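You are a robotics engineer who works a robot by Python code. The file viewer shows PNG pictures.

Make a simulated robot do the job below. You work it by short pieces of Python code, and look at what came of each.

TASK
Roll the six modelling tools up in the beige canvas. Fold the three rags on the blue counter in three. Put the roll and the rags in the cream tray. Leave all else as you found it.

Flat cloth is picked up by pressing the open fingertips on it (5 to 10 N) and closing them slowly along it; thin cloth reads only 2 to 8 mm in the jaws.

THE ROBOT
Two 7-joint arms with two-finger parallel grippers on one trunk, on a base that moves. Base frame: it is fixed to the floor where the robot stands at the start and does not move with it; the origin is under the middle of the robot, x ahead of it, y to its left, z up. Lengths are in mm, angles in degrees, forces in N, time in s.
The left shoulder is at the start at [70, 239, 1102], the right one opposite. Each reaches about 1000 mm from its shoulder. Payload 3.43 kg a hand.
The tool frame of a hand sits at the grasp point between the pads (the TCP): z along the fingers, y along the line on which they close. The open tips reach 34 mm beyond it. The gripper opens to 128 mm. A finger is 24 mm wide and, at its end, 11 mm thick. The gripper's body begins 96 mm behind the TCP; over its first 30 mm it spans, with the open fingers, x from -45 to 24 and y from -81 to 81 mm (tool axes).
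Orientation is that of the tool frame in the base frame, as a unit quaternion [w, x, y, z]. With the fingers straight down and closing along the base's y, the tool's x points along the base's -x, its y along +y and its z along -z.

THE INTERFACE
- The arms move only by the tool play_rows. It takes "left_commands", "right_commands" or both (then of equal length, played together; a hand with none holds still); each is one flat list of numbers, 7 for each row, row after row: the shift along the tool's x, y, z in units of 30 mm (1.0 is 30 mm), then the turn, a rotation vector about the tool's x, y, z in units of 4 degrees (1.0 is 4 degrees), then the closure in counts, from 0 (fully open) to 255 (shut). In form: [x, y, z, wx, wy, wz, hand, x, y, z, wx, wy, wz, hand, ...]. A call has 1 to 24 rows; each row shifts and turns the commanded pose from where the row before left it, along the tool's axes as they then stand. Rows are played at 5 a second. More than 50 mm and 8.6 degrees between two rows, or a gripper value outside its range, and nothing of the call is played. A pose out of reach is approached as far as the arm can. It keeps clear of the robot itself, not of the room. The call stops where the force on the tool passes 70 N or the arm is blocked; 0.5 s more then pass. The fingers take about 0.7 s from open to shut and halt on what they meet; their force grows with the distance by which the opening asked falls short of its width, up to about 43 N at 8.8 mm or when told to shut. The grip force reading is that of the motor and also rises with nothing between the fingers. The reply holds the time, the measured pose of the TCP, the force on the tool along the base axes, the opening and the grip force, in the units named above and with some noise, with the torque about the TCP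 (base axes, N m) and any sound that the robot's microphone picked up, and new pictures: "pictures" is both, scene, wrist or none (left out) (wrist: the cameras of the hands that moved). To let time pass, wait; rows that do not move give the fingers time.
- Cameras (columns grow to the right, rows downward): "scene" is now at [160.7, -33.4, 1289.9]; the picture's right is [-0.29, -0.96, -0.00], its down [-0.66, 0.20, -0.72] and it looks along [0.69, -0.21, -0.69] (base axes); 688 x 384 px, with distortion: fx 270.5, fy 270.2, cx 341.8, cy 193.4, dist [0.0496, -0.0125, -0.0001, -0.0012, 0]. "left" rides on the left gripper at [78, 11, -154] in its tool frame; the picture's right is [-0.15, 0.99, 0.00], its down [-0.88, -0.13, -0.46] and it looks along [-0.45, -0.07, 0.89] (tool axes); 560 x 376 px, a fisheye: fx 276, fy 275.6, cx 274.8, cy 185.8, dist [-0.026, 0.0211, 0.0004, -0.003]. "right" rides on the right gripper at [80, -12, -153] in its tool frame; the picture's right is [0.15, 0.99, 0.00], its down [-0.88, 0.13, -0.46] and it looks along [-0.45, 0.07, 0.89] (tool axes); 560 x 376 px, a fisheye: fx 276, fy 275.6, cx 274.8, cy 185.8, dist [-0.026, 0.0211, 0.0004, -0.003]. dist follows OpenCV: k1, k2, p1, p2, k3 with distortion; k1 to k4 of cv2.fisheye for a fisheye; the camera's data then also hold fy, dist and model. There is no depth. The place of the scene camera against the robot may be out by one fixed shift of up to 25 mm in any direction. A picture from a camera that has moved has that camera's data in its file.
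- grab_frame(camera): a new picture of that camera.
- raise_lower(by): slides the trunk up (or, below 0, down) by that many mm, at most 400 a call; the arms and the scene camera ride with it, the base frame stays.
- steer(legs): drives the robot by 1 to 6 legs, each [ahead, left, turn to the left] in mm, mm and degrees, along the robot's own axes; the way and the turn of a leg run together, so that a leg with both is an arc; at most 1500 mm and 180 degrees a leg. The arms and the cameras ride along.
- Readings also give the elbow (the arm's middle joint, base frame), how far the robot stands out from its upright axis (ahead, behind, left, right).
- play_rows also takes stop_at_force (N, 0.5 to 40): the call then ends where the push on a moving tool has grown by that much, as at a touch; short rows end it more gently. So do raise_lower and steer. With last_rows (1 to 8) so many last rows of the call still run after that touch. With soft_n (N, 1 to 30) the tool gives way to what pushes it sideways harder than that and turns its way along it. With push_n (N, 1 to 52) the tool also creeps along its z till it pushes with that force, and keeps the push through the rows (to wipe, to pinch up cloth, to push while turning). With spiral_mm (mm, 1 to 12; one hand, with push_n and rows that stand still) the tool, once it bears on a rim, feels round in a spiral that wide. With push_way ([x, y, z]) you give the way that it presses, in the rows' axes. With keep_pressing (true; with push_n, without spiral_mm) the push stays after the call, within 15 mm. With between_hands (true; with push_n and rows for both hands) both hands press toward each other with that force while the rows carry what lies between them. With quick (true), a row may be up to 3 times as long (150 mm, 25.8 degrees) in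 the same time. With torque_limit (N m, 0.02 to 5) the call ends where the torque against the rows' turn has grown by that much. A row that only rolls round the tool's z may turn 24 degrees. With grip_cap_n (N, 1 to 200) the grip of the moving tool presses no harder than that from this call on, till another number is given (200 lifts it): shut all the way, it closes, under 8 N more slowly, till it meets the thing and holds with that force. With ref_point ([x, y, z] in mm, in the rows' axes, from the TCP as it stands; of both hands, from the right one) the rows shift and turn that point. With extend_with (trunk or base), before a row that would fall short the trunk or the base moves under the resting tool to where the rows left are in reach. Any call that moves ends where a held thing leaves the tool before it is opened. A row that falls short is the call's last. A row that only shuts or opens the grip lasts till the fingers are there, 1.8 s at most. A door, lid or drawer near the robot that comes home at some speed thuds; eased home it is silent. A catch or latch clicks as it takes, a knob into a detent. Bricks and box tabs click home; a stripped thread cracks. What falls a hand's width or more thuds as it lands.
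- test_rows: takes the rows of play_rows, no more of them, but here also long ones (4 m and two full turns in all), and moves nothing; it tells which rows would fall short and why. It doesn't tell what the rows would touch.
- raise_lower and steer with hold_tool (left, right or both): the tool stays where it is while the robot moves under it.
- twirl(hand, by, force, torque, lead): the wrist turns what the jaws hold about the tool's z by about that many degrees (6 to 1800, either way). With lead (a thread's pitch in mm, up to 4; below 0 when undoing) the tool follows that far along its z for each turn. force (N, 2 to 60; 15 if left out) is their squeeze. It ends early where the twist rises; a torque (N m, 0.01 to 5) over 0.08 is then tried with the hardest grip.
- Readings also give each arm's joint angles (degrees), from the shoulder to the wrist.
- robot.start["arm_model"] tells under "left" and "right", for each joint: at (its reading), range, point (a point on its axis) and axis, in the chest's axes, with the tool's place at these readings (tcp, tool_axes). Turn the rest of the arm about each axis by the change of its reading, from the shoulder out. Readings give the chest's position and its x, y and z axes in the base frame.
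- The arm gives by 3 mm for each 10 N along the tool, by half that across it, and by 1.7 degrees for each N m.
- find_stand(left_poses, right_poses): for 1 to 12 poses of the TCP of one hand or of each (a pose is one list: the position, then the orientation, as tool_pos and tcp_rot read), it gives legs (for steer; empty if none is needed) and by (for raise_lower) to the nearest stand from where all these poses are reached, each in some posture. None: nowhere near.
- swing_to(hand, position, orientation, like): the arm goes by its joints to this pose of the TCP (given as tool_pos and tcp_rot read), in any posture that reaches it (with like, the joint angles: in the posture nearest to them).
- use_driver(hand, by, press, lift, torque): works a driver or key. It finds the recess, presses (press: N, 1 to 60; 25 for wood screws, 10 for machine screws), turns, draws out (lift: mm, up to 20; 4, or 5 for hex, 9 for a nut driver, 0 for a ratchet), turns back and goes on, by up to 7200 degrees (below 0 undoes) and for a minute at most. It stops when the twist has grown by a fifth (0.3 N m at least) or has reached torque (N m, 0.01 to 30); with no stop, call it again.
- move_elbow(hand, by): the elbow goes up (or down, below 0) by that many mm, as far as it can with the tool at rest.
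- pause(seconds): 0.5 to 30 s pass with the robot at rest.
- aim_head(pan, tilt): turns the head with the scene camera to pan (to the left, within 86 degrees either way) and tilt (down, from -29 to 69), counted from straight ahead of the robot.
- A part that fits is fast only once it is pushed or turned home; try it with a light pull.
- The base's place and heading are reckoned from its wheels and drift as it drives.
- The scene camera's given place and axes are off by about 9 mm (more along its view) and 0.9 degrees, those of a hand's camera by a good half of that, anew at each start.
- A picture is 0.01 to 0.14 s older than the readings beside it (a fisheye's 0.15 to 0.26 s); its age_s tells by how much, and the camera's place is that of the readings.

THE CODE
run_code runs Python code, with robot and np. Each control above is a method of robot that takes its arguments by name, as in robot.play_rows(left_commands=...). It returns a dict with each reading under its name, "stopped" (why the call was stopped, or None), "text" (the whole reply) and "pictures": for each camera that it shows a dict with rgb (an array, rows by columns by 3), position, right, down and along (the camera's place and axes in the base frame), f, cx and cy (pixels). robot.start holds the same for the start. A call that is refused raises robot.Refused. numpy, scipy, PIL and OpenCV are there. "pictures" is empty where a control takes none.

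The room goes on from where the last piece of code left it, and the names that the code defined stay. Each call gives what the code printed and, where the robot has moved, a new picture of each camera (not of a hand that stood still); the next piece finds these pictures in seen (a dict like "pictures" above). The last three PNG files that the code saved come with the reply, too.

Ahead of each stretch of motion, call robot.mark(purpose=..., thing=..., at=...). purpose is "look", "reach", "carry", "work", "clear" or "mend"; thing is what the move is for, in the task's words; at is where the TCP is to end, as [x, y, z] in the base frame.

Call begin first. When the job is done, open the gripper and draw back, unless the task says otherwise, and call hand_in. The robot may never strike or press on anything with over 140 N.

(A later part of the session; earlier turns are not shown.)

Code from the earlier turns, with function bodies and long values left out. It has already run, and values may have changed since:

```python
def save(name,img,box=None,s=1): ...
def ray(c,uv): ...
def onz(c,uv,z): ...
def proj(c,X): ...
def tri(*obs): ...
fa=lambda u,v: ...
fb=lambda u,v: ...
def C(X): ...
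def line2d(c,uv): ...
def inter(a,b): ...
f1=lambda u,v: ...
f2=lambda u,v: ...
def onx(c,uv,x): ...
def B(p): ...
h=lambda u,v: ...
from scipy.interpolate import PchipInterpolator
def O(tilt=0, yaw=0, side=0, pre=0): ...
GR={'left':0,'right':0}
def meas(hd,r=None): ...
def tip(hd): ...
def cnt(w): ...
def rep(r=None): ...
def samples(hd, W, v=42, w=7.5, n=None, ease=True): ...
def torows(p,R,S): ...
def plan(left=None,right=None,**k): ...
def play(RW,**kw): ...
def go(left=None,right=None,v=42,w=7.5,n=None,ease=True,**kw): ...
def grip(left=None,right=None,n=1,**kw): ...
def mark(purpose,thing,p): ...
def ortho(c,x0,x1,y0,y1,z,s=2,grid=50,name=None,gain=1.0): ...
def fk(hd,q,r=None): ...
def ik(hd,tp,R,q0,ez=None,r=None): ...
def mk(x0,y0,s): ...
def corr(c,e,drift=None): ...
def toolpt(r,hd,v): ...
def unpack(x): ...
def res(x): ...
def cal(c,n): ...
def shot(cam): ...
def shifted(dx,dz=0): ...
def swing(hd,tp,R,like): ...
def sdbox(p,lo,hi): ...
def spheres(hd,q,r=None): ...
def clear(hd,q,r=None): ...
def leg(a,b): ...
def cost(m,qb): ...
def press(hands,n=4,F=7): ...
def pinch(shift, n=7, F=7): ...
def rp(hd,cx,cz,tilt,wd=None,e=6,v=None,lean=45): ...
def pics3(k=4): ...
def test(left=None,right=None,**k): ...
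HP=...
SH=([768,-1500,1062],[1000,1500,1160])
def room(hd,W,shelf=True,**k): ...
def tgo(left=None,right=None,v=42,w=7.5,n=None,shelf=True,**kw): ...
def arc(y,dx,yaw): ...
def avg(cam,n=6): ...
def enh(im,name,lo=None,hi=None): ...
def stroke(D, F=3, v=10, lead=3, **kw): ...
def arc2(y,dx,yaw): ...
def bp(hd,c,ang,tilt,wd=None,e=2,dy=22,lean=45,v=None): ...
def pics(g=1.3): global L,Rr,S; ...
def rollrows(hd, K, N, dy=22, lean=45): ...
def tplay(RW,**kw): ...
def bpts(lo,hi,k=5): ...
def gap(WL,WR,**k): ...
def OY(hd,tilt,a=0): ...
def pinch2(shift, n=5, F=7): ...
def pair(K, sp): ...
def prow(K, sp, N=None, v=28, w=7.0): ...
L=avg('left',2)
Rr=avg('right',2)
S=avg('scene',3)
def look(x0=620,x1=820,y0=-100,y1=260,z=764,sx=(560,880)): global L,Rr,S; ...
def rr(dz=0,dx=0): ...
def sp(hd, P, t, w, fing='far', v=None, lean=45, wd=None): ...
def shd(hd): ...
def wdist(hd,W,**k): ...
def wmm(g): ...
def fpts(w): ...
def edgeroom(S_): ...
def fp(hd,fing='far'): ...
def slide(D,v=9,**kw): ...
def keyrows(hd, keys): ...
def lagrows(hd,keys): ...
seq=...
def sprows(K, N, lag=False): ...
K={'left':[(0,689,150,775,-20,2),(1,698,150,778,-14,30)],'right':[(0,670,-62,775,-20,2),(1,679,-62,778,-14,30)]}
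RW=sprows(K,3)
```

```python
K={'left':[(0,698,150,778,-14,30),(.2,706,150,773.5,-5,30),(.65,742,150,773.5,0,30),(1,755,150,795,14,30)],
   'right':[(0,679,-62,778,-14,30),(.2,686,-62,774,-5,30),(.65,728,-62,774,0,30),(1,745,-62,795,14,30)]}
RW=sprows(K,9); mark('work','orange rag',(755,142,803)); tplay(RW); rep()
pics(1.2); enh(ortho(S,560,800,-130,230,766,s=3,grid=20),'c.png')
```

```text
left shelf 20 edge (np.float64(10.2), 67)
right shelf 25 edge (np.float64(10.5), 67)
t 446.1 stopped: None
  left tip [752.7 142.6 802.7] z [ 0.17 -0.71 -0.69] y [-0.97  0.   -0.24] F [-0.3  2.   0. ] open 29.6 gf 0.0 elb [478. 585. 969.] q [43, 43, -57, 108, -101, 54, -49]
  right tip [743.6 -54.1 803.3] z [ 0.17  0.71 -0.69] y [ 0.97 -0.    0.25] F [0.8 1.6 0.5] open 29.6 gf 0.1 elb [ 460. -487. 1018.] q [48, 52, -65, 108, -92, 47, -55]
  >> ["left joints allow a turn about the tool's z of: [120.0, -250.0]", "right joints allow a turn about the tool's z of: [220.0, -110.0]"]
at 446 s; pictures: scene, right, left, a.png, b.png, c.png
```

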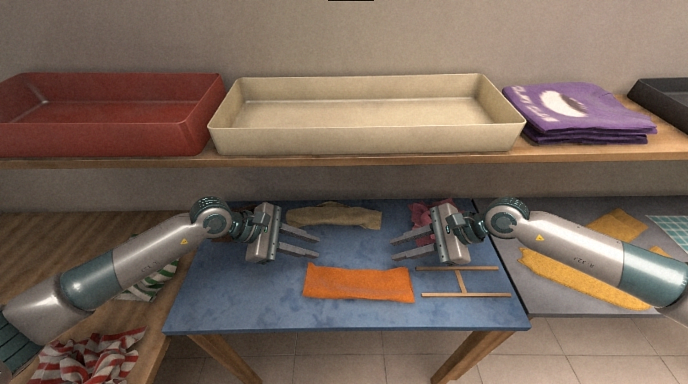

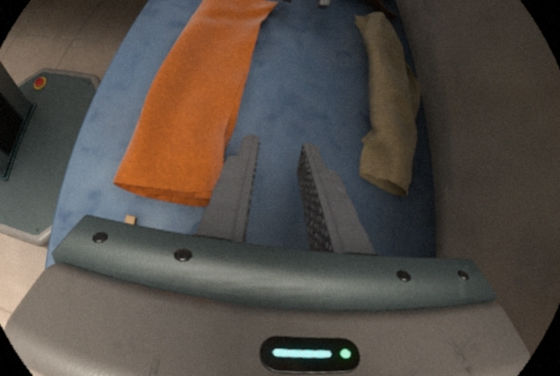

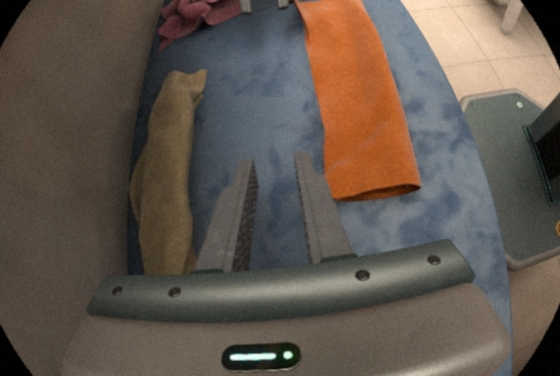

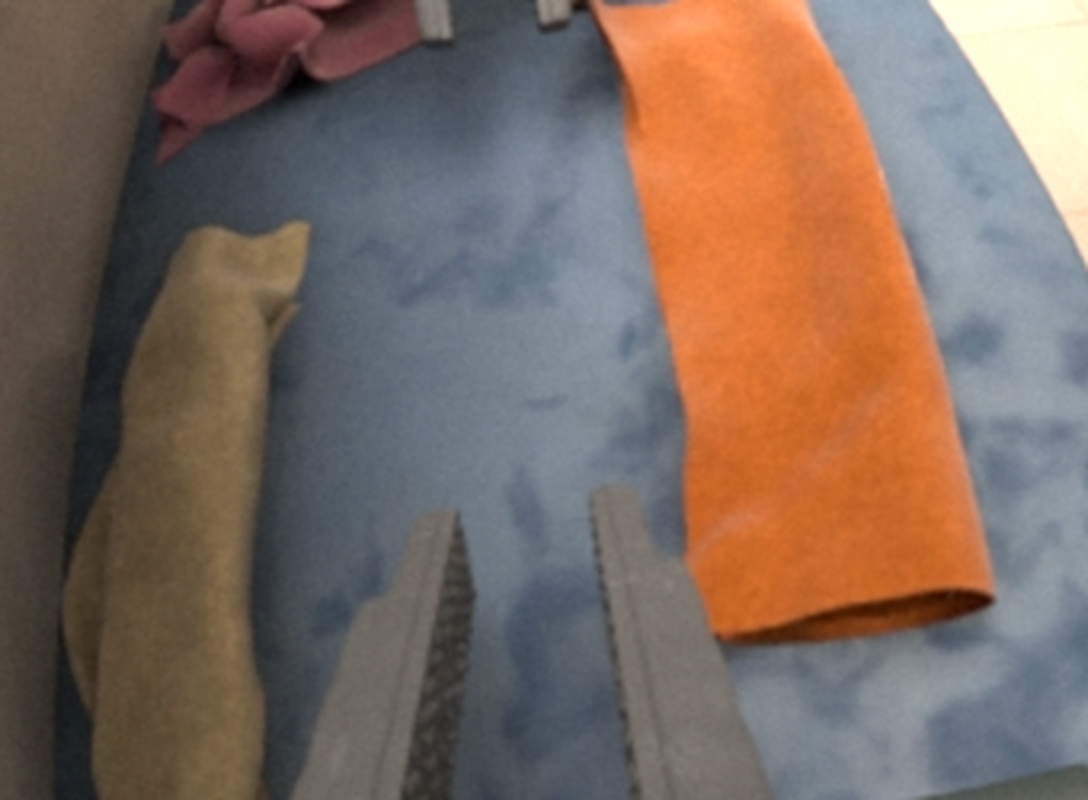

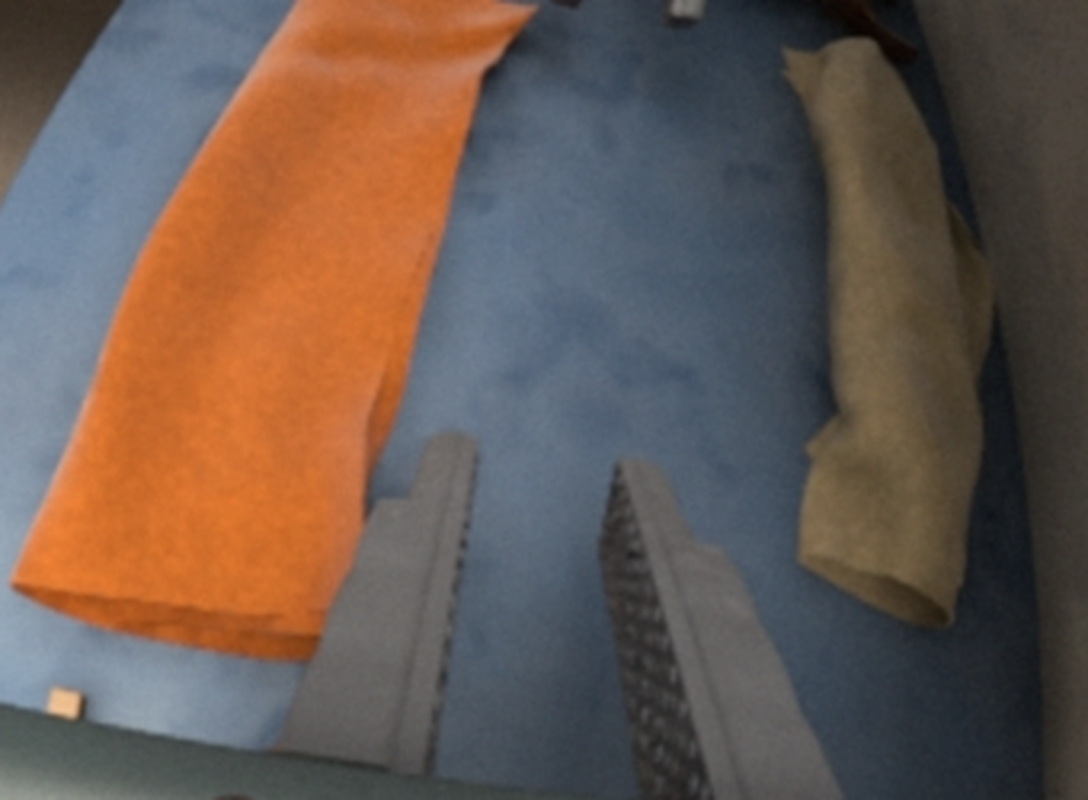

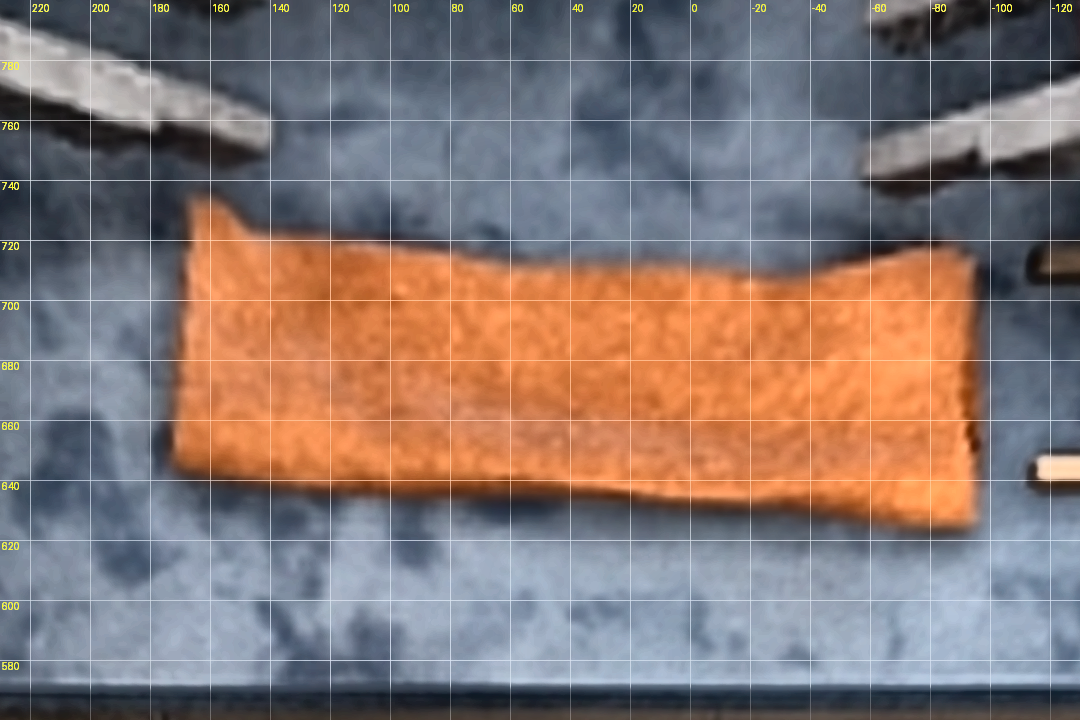

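```python
WL=[((745,270,835),O(24,118,pre=-28),29),((755,440,840),O(28,166,pre=-5),29),((770,486,825),OY('left',30),29)]
WR=[((740,60,835),O(22,-112,pre=-32),29),((765,235,828),O(28,-162,pre=-7),29),((790,298,805),OY('right',30),29)]
print(room('left',WL),room('right',WR),gap(WL,WR),wdist('left',WL),wdist('right',WR))
assert gap(WL,WR)>3
mark('reach','brown rag',(790,298,805))
tgo(WL,WR); rep()
def look2(x0,x1,y0,y1,z=764,s=4,g=2.0):
    global L,Rr,S
    L=avg('left',4);Rr=avg('right',4)
    enh(ortho(L,x0,x1,y0,y1,z,s=s,grid=20,gain=g),'a.png');enh(ortho(Rr,x0,x1,y0,y1,z,s=s,grid=20,gain=g),'b.png')
look2(760,965,230,490)
```

```text
[ 16. 153.  75.] [ 15. 163.  77.] 26 391 415
t 450.6 stopped: None
  left tip [769.2 485.6 824.1] z [ 0.5  -0.01 -0.87] y [-0. -1.  0.] F [-1.   1.4  0.1] open 29.6 gf 0.1 elb [ 360.  682. 1015.] q [26, 62, -31, 120, -133, 77, 42]
  right tip [788.9 298.5 805. ] z [ 0.5   0.   -0.87] y [-0. -1. -0.] F [-0.   0.8  0.6] open 29.6 gf 0.0 elb [ 604.  -38. 1012.] q [62, -13, -81, 78, -150, 95, 84]
  >> ["left joints allow a turn about the tool's z of: [230.0, -180.0]", "right joints allow a turn about the tool's z of: [100.0, -280.0]"]
at 451 s; pictures: scene, right, left, a.png, b.png
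```

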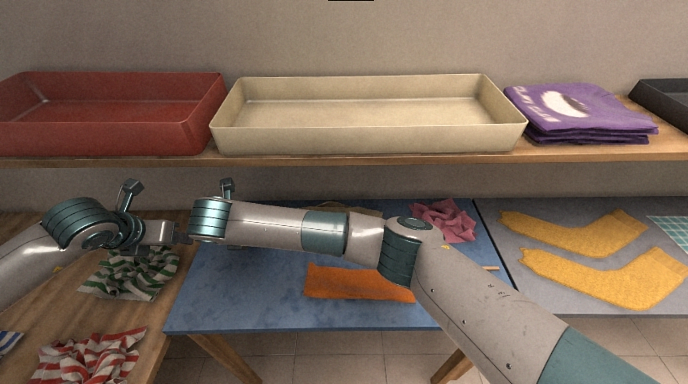

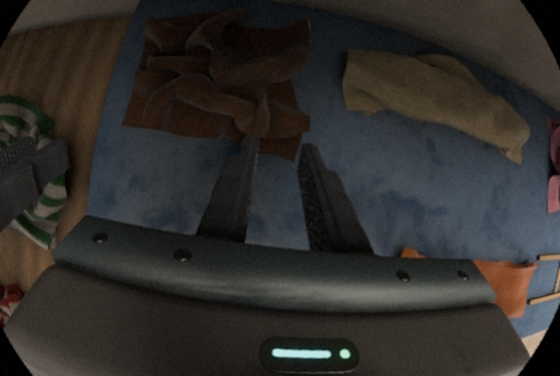

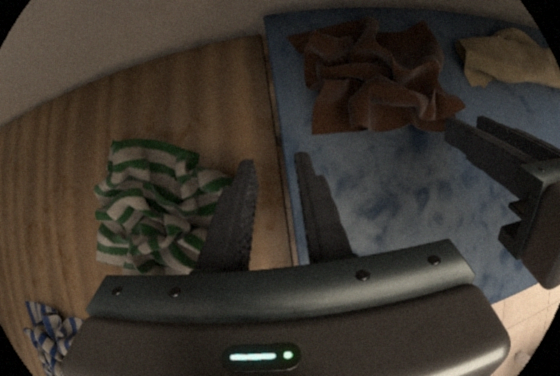

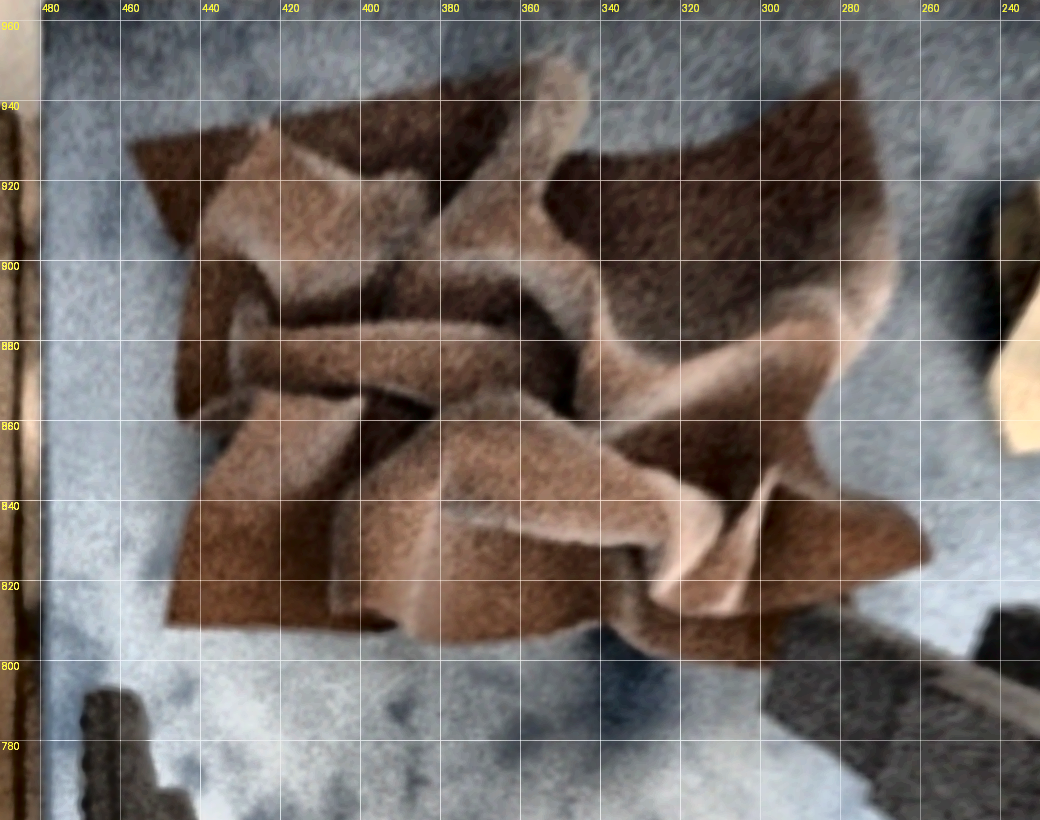

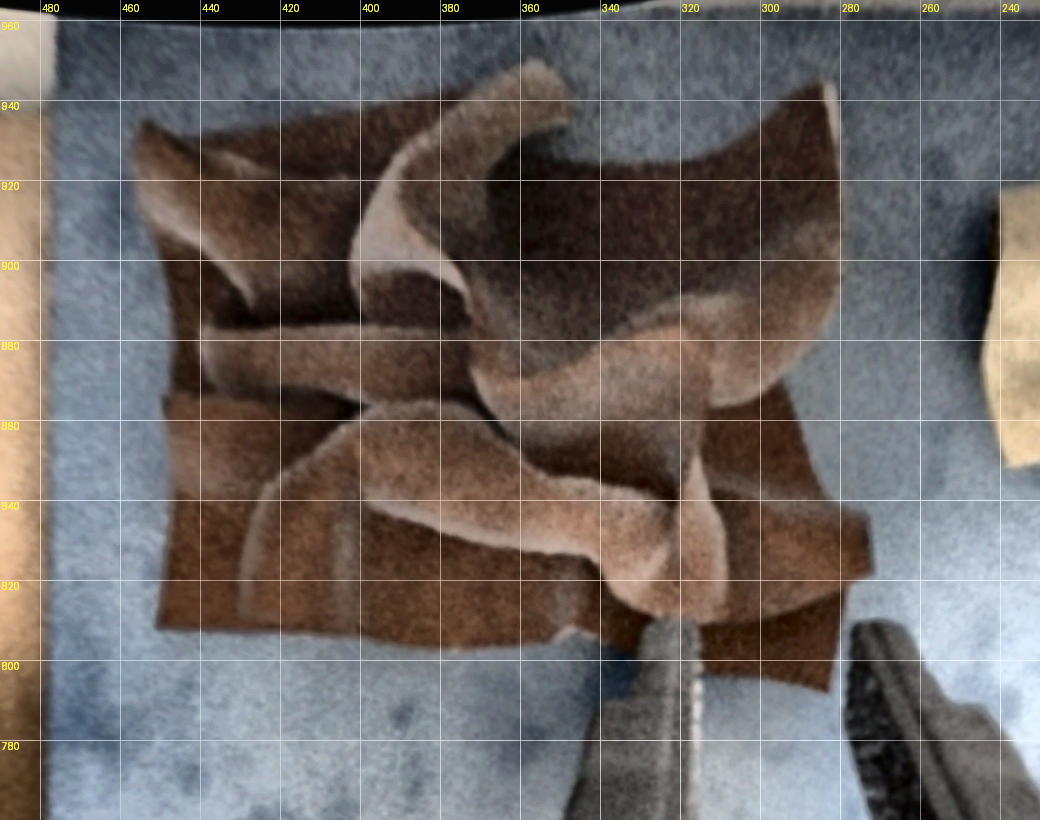

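```python
WR=[((803,303,784),OY('right',31),29,16),((813,303,768.5),OY('right',31),29,9)]
print(room('right',WR),gap(None,WR)); assert gap(None,WR)>=1
mark('reach','brown rag',(813,303,767))
tgo(None,WR); press(['right'],n=3,F=6); stroke({'right':np.array([-24,-14,0])},F=5,v=9,lead=0); pinch2({'right':(0,0,0)}); rep()
look2(740,945,230,490)
```

```text
[ 28. 146.  85.] 21
t 456.3 stopped: None
  left tip [768.9 485.7 823.8] z [ 0.5  -0.01 -0.87] y [-0. -1.  0.] F [-1.5  2.1  0.9] open 29.6 gf 0.0 elb [ 360.  682. 1015.] q [26, 62, -32, 120, -133, 77, 42]
  right tip [791.6 288.5 767.6] z [ 0.52  0.   -0.85] y [ 0.01 -1.    0.  ] F [-0.5  0.6  8.5] open 2.3 gf 43.0 elb [ 613.  -51. 1019.] q [64, -11, -90, 78, -147, 88, 89]
  >> ["right joints allow a turn about the tool's z of: [90.0, -280.0]"]
at 456 s; pictures: scene, right, a.png, b.png
```

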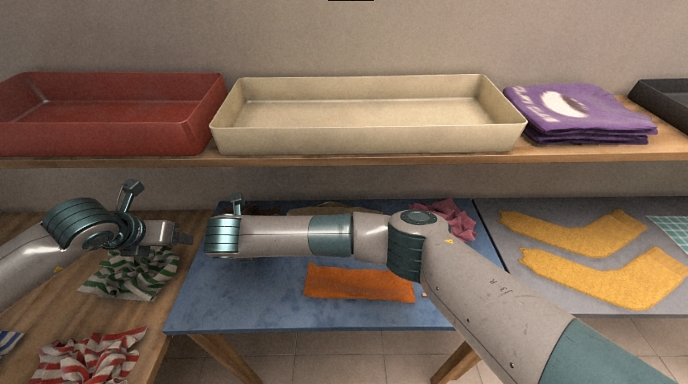

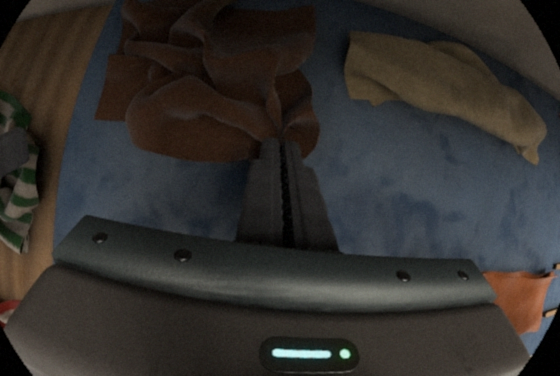

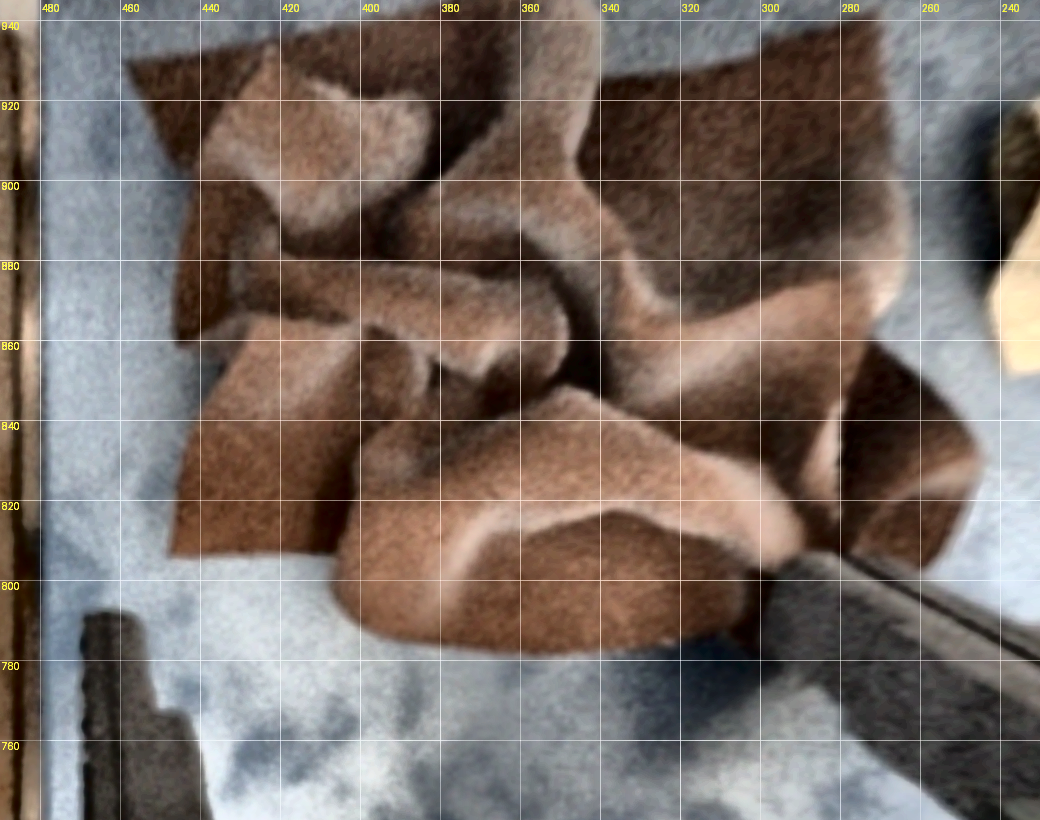

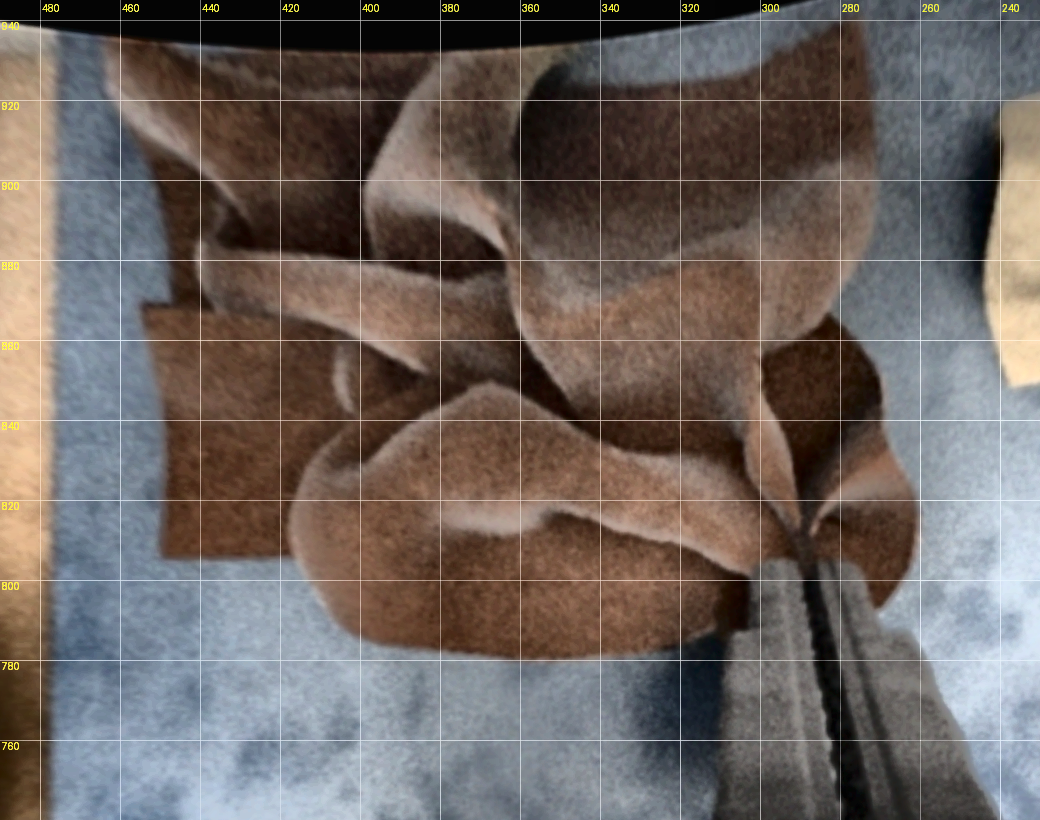

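```python
WR=[((792,278,778),OY('right',31),None,12),((798,218,786),OY('right',31),None,24),((798,217,786),OY('right',31),None,0.4)]
WL=[((772,485,822),OY('left',30),29,3),((790,465,812),OY('left',31),29,18),((805,428,795),OY('left',31),29,18)]
print(gap(WL,WR)); assert gap(WL,WR)>=2
mark('reach','brown rag',(815,428,767))
tgo(WL,WR); rep()
look2(740,945,230,490)
```

```text
39
t 458.8 stopped: None
  left tip [805.9 428.  794.7] z [ 0.52  0.   -0.86] y [ 0. -1. -0.] F [-0.8  2.8  0.4] open 29.6 gf 0.0 elb [404. 634. 966.] q [30, 51, -36, 116, -142, 81, 43]
  right tip [798.  217.3 782.8] z [ 0.51 -0.   -0.86] y [-0. -1.  0.] F [0.5 1.  0.6] open 2.3 gf 42.8 elb [ 629. -121. 1022.] q [65, -2, -89, 90, -146, 91, 90]
  >> ["left joints allow a turn about the tool's z of: [240.0, -170.0]", "right joints allow a turn about the tool's z of: [100.0, -290.0]"]
at 459 s; pictures: scene, right, left, a.png, b.png
```

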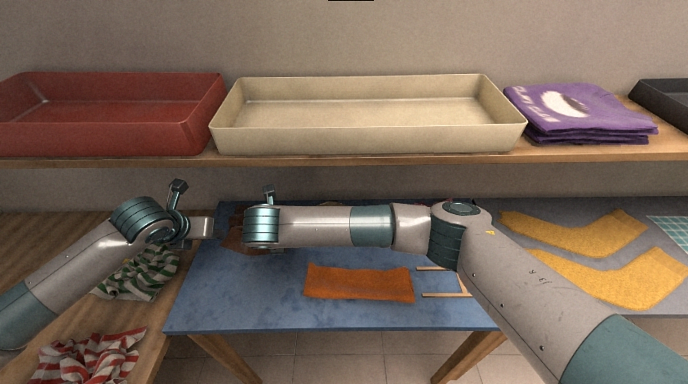

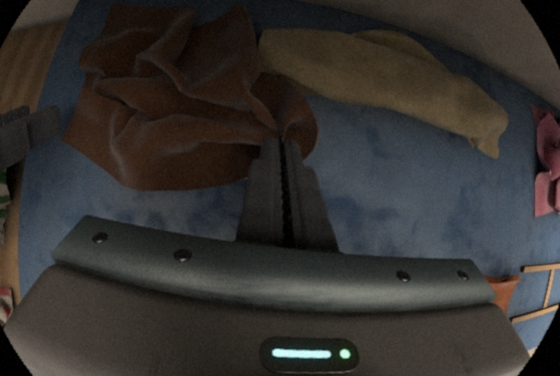

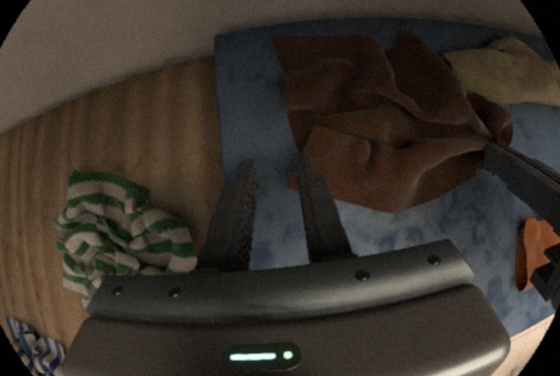

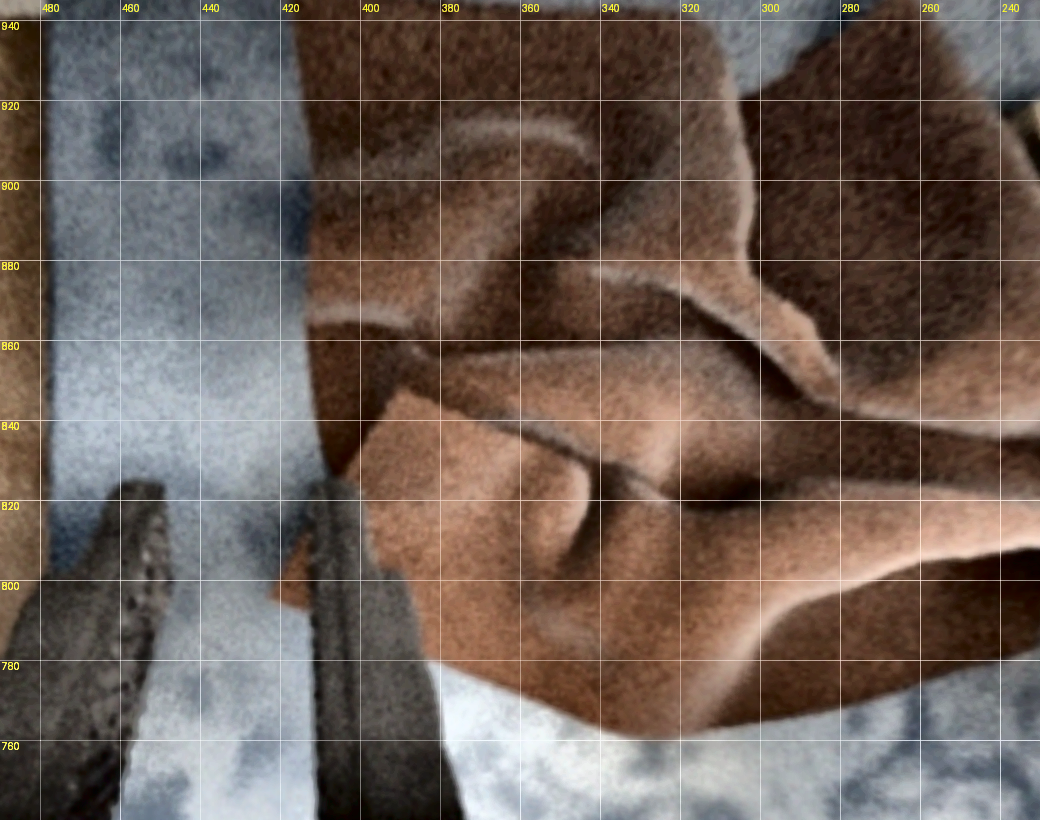

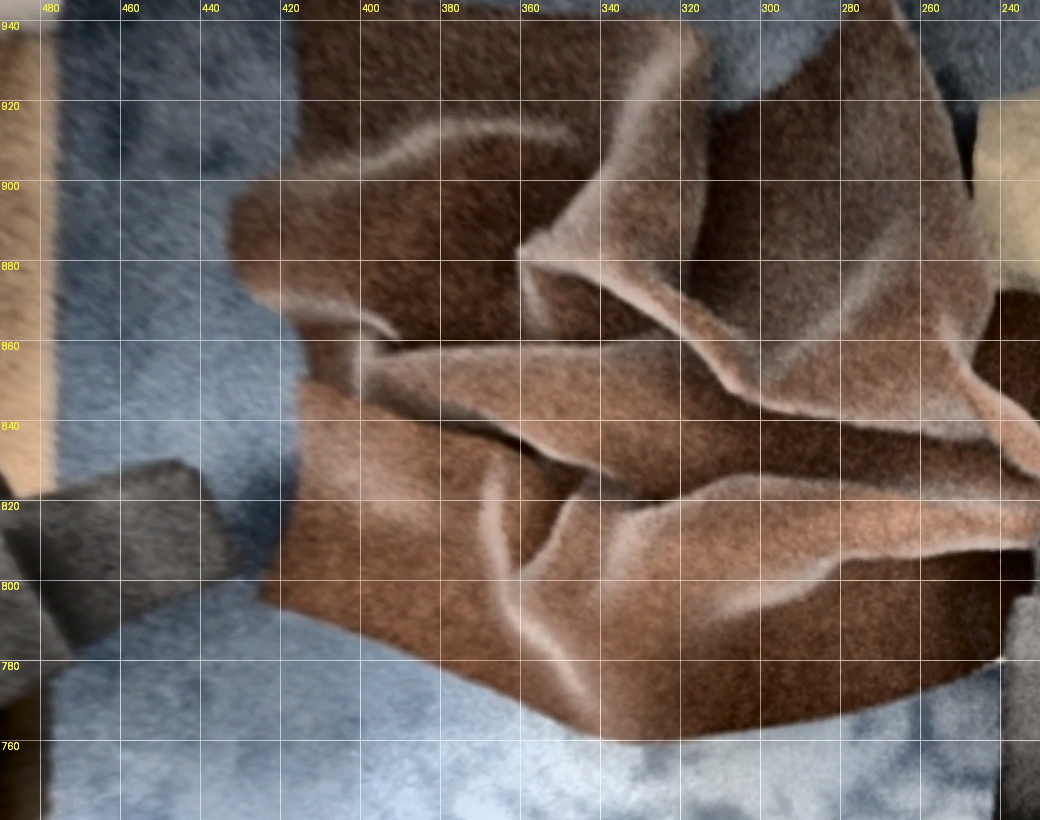

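```python
WL=[((799,402,783),OY('left',31,-16),29,16),((801,400,768.5),OY('left',31,-18),29,9)]
print(room('left',WL),gap(WL,None)); assert gap(WL,None)>=2
mark('reach','brown rag',(801,400,767))
tgo(WL,None); press(['left'],n=3,F=7); pinch2({'left':(1,3,0)}); rep()
look2(740,945,230,490)
```

```text
[ 33. 147.  85.] 37
t 468.6 stopped: None
  left tip [804.4 400.8 767.7] z [ 0.49 -0.16 -0.86] y [-0.31 -0.95  0.  ] F [-0.5  0.1  7. ] open 2.3 gf 43.3 elb [396. 641. 971.] q [29, 53, -39, 112, -134, 69, 24]
  right tip [798.2 216.8 782.1] z [ 0.51 -0.   -0.86] y [-0. -1.  0.] F [0.  1.4 0.5] open 2.3 gf 42.7 elb [ 629. -121. 1022.] q [65, -2, -89, 89, -146, 91, 90]
  >> ["left joints allow a turn about the tool's z of: [220.0, -200.0]"]
at 469 s; pictures: scene, left, a.png, b.png
```

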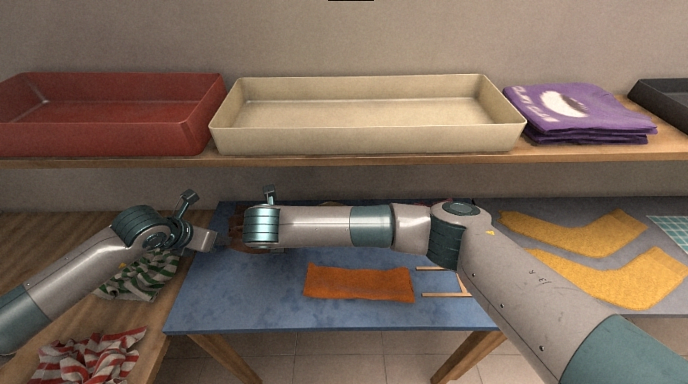

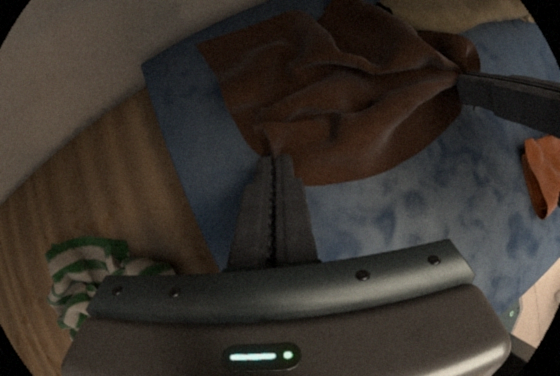

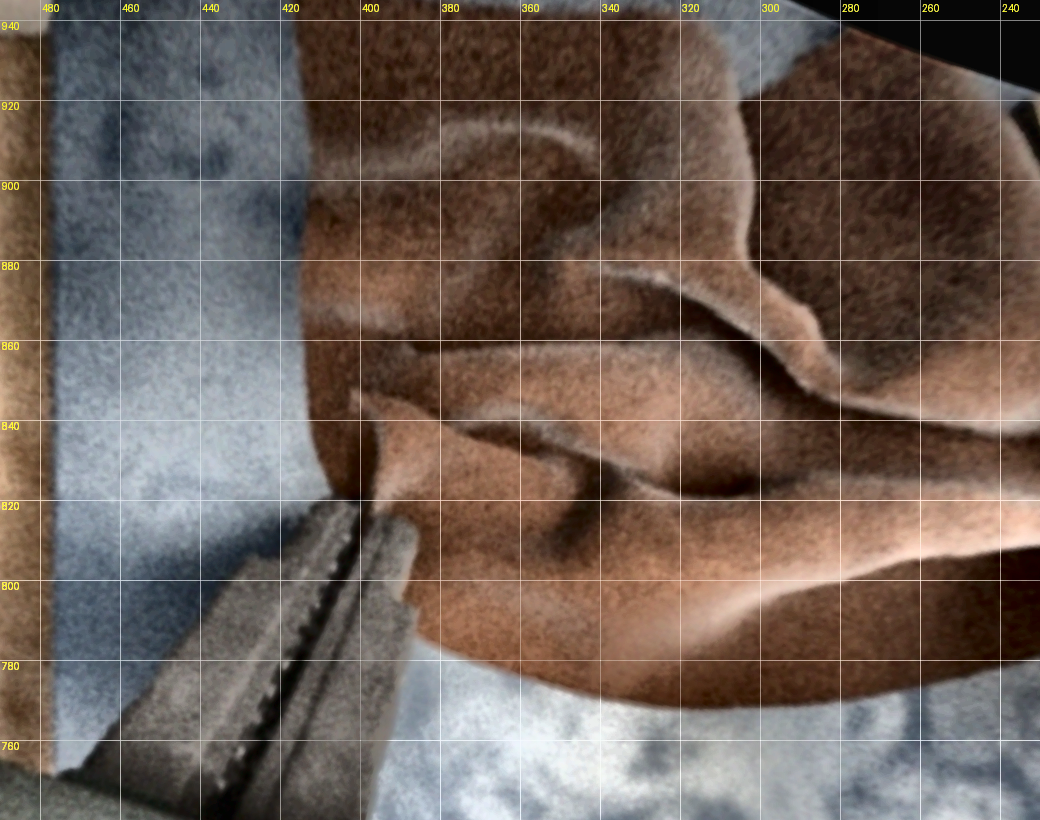

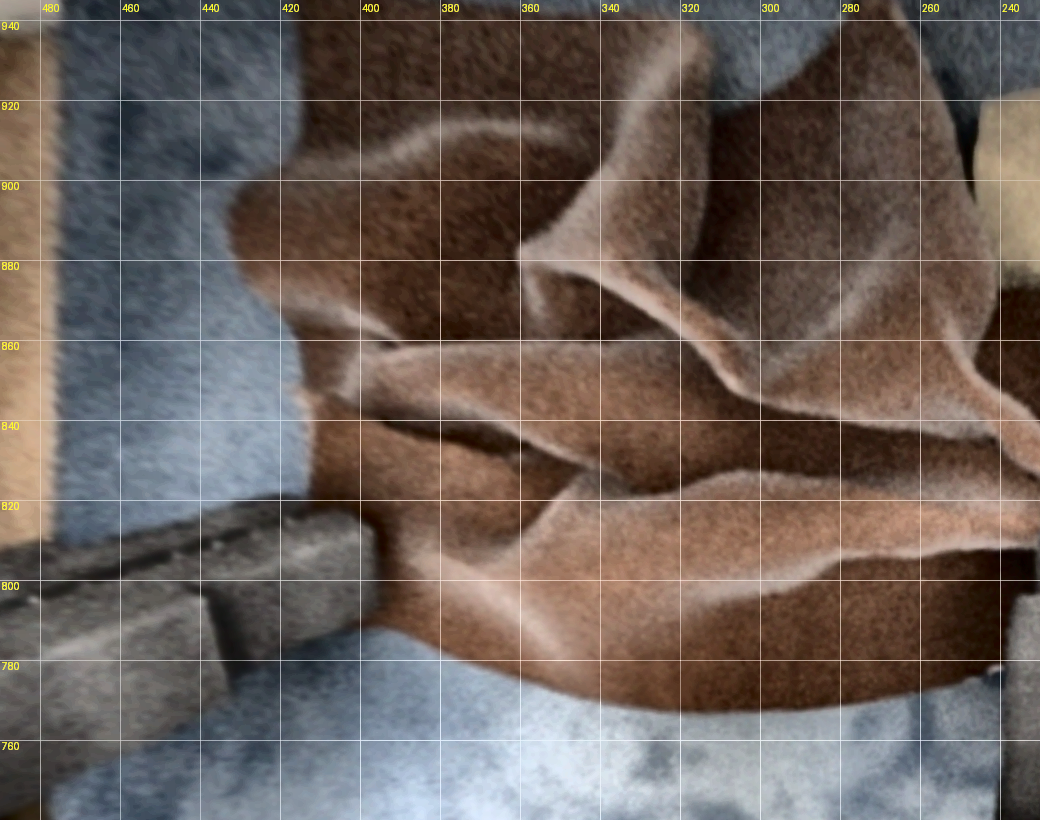

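```python
K=[(765,315,800,30,20,188),(685,326,895,20,34,191),(605,330,1020,4,38),(560,330,1035,-2,30),(553,330,1005,-2,20)]
RW=prow(K,192)
mark('carry','brown rag',(553,426,1005))
tplay(RW); rep()
S=avg('scene',2); save('c.png',S['rgb'],(0,130,344,384),3.4)
```

```text
left 15 rows, room [ 29. 152.  94.]
right 15 rows, room [ 29. 165. 106.]
t 472.3 stopped: None
  left tip [ 553.1  426.1 1002.3] z [-0.04  0.01 -1.  ] y [-0. -1. -0.] F [-0.5  0.2  0.5] open 2.0 gf 42.7 elb [ 405.  709. 1185.] q [80, 71, -62, 138, -77, 106, 68]
  right tip [ 553.6  235.4 1005.7] z [-0.04 -0.   -1.  ] y [-0. -1.  0.] F [-0.3  1.2  0.9] open 2.3 gf 42.8 elb [ 661.  -85. 1231.] q [94, -6, -81, 106, -82, 97, 114]
  >> ["left joints allow a turn about the tool's z of: [240.0, -100.0]", "right joints allow a turn about the tool's z of: [60.0, -280.0]"]
at 473 s; pictures: scene, right, left, c.png
```

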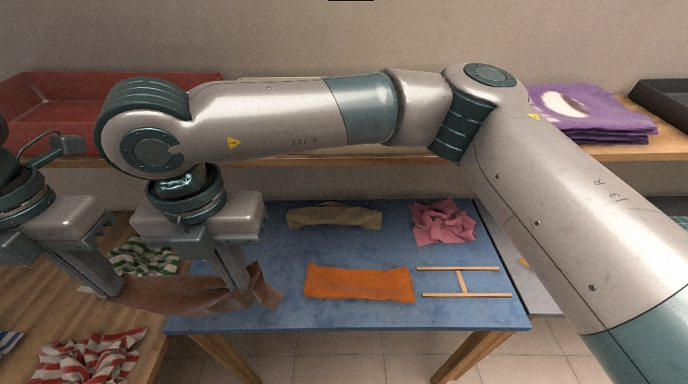

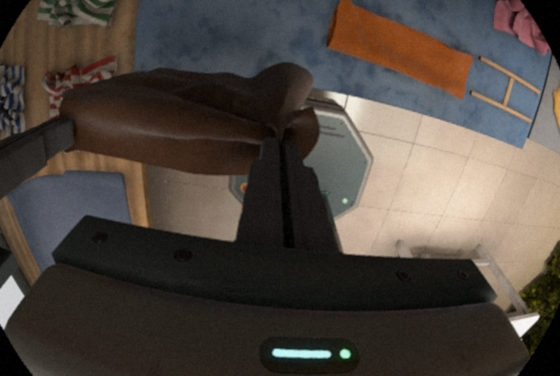

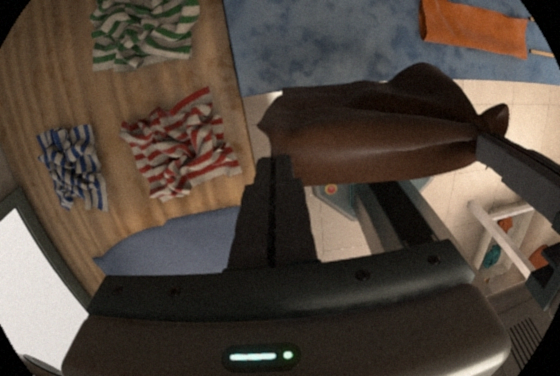

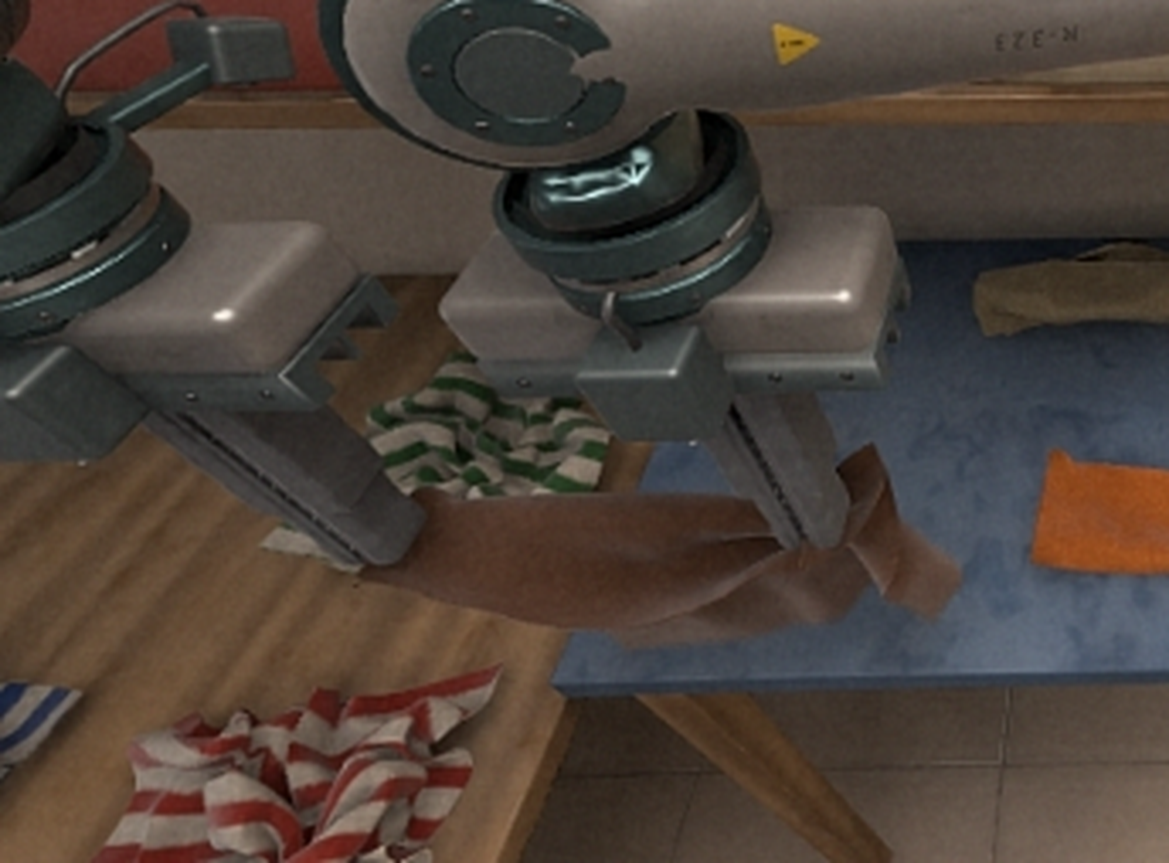

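```python
import inspect
rep()
```

```text
t 472.3 stopped: None
  left tip [ 553.1  426.1 1002.3] z [-0.04  0.01 -1.  ] y [-0. -1. -0.] F [-0.5  0.2  0.5] open 2.0 gf 42.7 elb [ 405.  709. 1185.] q [80, 71, -62, 138, -77, 106, 68]
  right tip [ 553.6  235.4 1005.7] z [-0.04 -0.   -1.  ] y [-0. -1.  0.] F [-0.3  1.2  0.9] open 2.3 gf 42.8 elb [ 661.  -85. 1231.] q [94, -6, -81, 106, -82, 97, 114]
  >> ["left joints allow a turn about the tool's z of: [240.0, -100.0]", "right joints allow a turn about the tool's z of: [60.0, -280.0]"]
at 473 s; pictures: none, as the robot has not moved
```

```python
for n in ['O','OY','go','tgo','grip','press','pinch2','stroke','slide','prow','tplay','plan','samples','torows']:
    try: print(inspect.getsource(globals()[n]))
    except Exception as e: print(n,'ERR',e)
L=avg('left',3);Rr=avg('right',3);S=avg('scene',3)
save('a.png',np.clip(L['rgb']*1.3,0,255).astype(np.uint8),None,2);save('b.png',np.clip(Rr['rgb']*1.3,0,255).astype(np.uint8),None,2);save('c.png',S['rgb'],None,2)
```

```text
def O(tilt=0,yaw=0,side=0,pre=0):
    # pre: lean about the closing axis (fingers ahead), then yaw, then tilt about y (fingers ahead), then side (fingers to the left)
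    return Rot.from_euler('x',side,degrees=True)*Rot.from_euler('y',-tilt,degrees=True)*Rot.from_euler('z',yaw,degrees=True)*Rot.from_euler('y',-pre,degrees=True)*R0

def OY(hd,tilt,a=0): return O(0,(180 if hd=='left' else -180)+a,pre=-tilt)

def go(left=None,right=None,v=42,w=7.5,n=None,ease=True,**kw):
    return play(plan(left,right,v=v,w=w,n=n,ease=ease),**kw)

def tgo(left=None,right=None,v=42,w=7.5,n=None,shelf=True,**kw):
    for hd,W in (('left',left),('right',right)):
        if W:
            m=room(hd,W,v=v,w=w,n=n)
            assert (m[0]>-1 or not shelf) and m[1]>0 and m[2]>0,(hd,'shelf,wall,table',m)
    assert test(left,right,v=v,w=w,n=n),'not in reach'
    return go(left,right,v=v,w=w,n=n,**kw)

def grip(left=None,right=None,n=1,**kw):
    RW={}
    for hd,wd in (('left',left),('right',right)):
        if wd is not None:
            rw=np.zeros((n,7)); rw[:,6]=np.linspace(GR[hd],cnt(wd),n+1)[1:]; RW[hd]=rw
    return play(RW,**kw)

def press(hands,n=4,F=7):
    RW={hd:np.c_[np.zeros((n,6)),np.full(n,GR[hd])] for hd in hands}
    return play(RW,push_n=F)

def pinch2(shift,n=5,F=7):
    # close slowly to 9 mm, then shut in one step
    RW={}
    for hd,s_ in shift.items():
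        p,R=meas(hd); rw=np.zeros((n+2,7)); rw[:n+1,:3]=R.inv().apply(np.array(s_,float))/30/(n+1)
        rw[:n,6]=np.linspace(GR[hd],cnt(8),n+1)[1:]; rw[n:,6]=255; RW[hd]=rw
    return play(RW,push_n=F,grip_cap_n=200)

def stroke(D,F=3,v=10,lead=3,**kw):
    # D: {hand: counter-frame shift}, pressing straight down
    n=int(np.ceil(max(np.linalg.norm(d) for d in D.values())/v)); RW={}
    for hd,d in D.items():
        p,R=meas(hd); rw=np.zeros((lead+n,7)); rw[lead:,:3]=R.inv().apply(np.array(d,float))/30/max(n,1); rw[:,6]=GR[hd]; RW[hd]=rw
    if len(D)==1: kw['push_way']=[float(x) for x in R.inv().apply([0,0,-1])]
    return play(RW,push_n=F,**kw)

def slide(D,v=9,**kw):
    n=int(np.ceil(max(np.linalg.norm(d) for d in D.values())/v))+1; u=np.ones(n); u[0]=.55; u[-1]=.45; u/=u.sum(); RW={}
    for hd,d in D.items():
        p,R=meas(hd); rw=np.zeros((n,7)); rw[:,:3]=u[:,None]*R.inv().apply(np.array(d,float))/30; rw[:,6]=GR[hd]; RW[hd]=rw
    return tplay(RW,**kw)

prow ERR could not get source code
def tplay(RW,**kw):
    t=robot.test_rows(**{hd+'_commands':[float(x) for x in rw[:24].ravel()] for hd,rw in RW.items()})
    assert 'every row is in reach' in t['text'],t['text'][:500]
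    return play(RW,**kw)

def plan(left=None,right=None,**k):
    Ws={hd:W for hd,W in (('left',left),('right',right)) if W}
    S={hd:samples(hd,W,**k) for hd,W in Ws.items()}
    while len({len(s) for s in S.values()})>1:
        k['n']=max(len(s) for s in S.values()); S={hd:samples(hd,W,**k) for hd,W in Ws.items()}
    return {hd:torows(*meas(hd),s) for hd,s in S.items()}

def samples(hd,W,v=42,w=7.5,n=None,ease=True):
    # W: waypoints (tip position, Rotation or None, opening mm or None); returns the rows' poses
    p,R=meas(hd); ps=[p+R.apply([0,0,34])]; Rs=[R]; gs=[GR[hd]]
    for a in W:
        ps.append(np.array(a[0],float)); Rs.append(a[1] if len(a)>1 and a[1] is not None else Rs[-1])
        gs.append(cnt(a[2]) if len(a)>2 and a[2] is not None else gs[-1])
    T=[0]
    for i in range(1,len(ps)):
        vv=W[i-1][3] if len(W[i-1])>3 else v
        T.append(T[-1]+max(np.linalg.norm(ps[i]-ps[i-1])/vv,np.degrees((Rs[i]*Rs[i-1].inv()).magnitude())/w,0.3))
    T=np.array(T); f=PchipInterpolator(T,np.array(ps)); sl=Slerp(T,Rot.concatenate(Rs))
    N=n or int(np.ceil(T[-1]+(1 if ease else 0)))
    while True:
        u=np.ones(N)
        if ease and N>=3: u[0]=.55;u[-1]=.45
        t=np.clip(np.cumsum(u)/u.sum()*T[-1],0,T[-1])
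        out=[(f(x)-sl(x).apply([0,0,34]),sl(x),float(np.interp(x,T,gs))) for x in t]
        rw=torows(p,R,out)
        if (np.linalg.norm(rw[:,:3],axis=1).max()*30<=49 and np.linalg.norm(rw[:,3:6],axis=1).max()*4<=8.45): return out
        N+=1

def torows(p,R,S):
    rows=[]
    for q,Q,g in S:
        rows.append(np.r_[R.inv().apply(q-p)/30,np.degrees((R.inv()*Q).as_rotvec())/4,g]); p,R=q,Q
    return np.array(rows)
at 475 s; pictures: a.png, b.png, c.png
```

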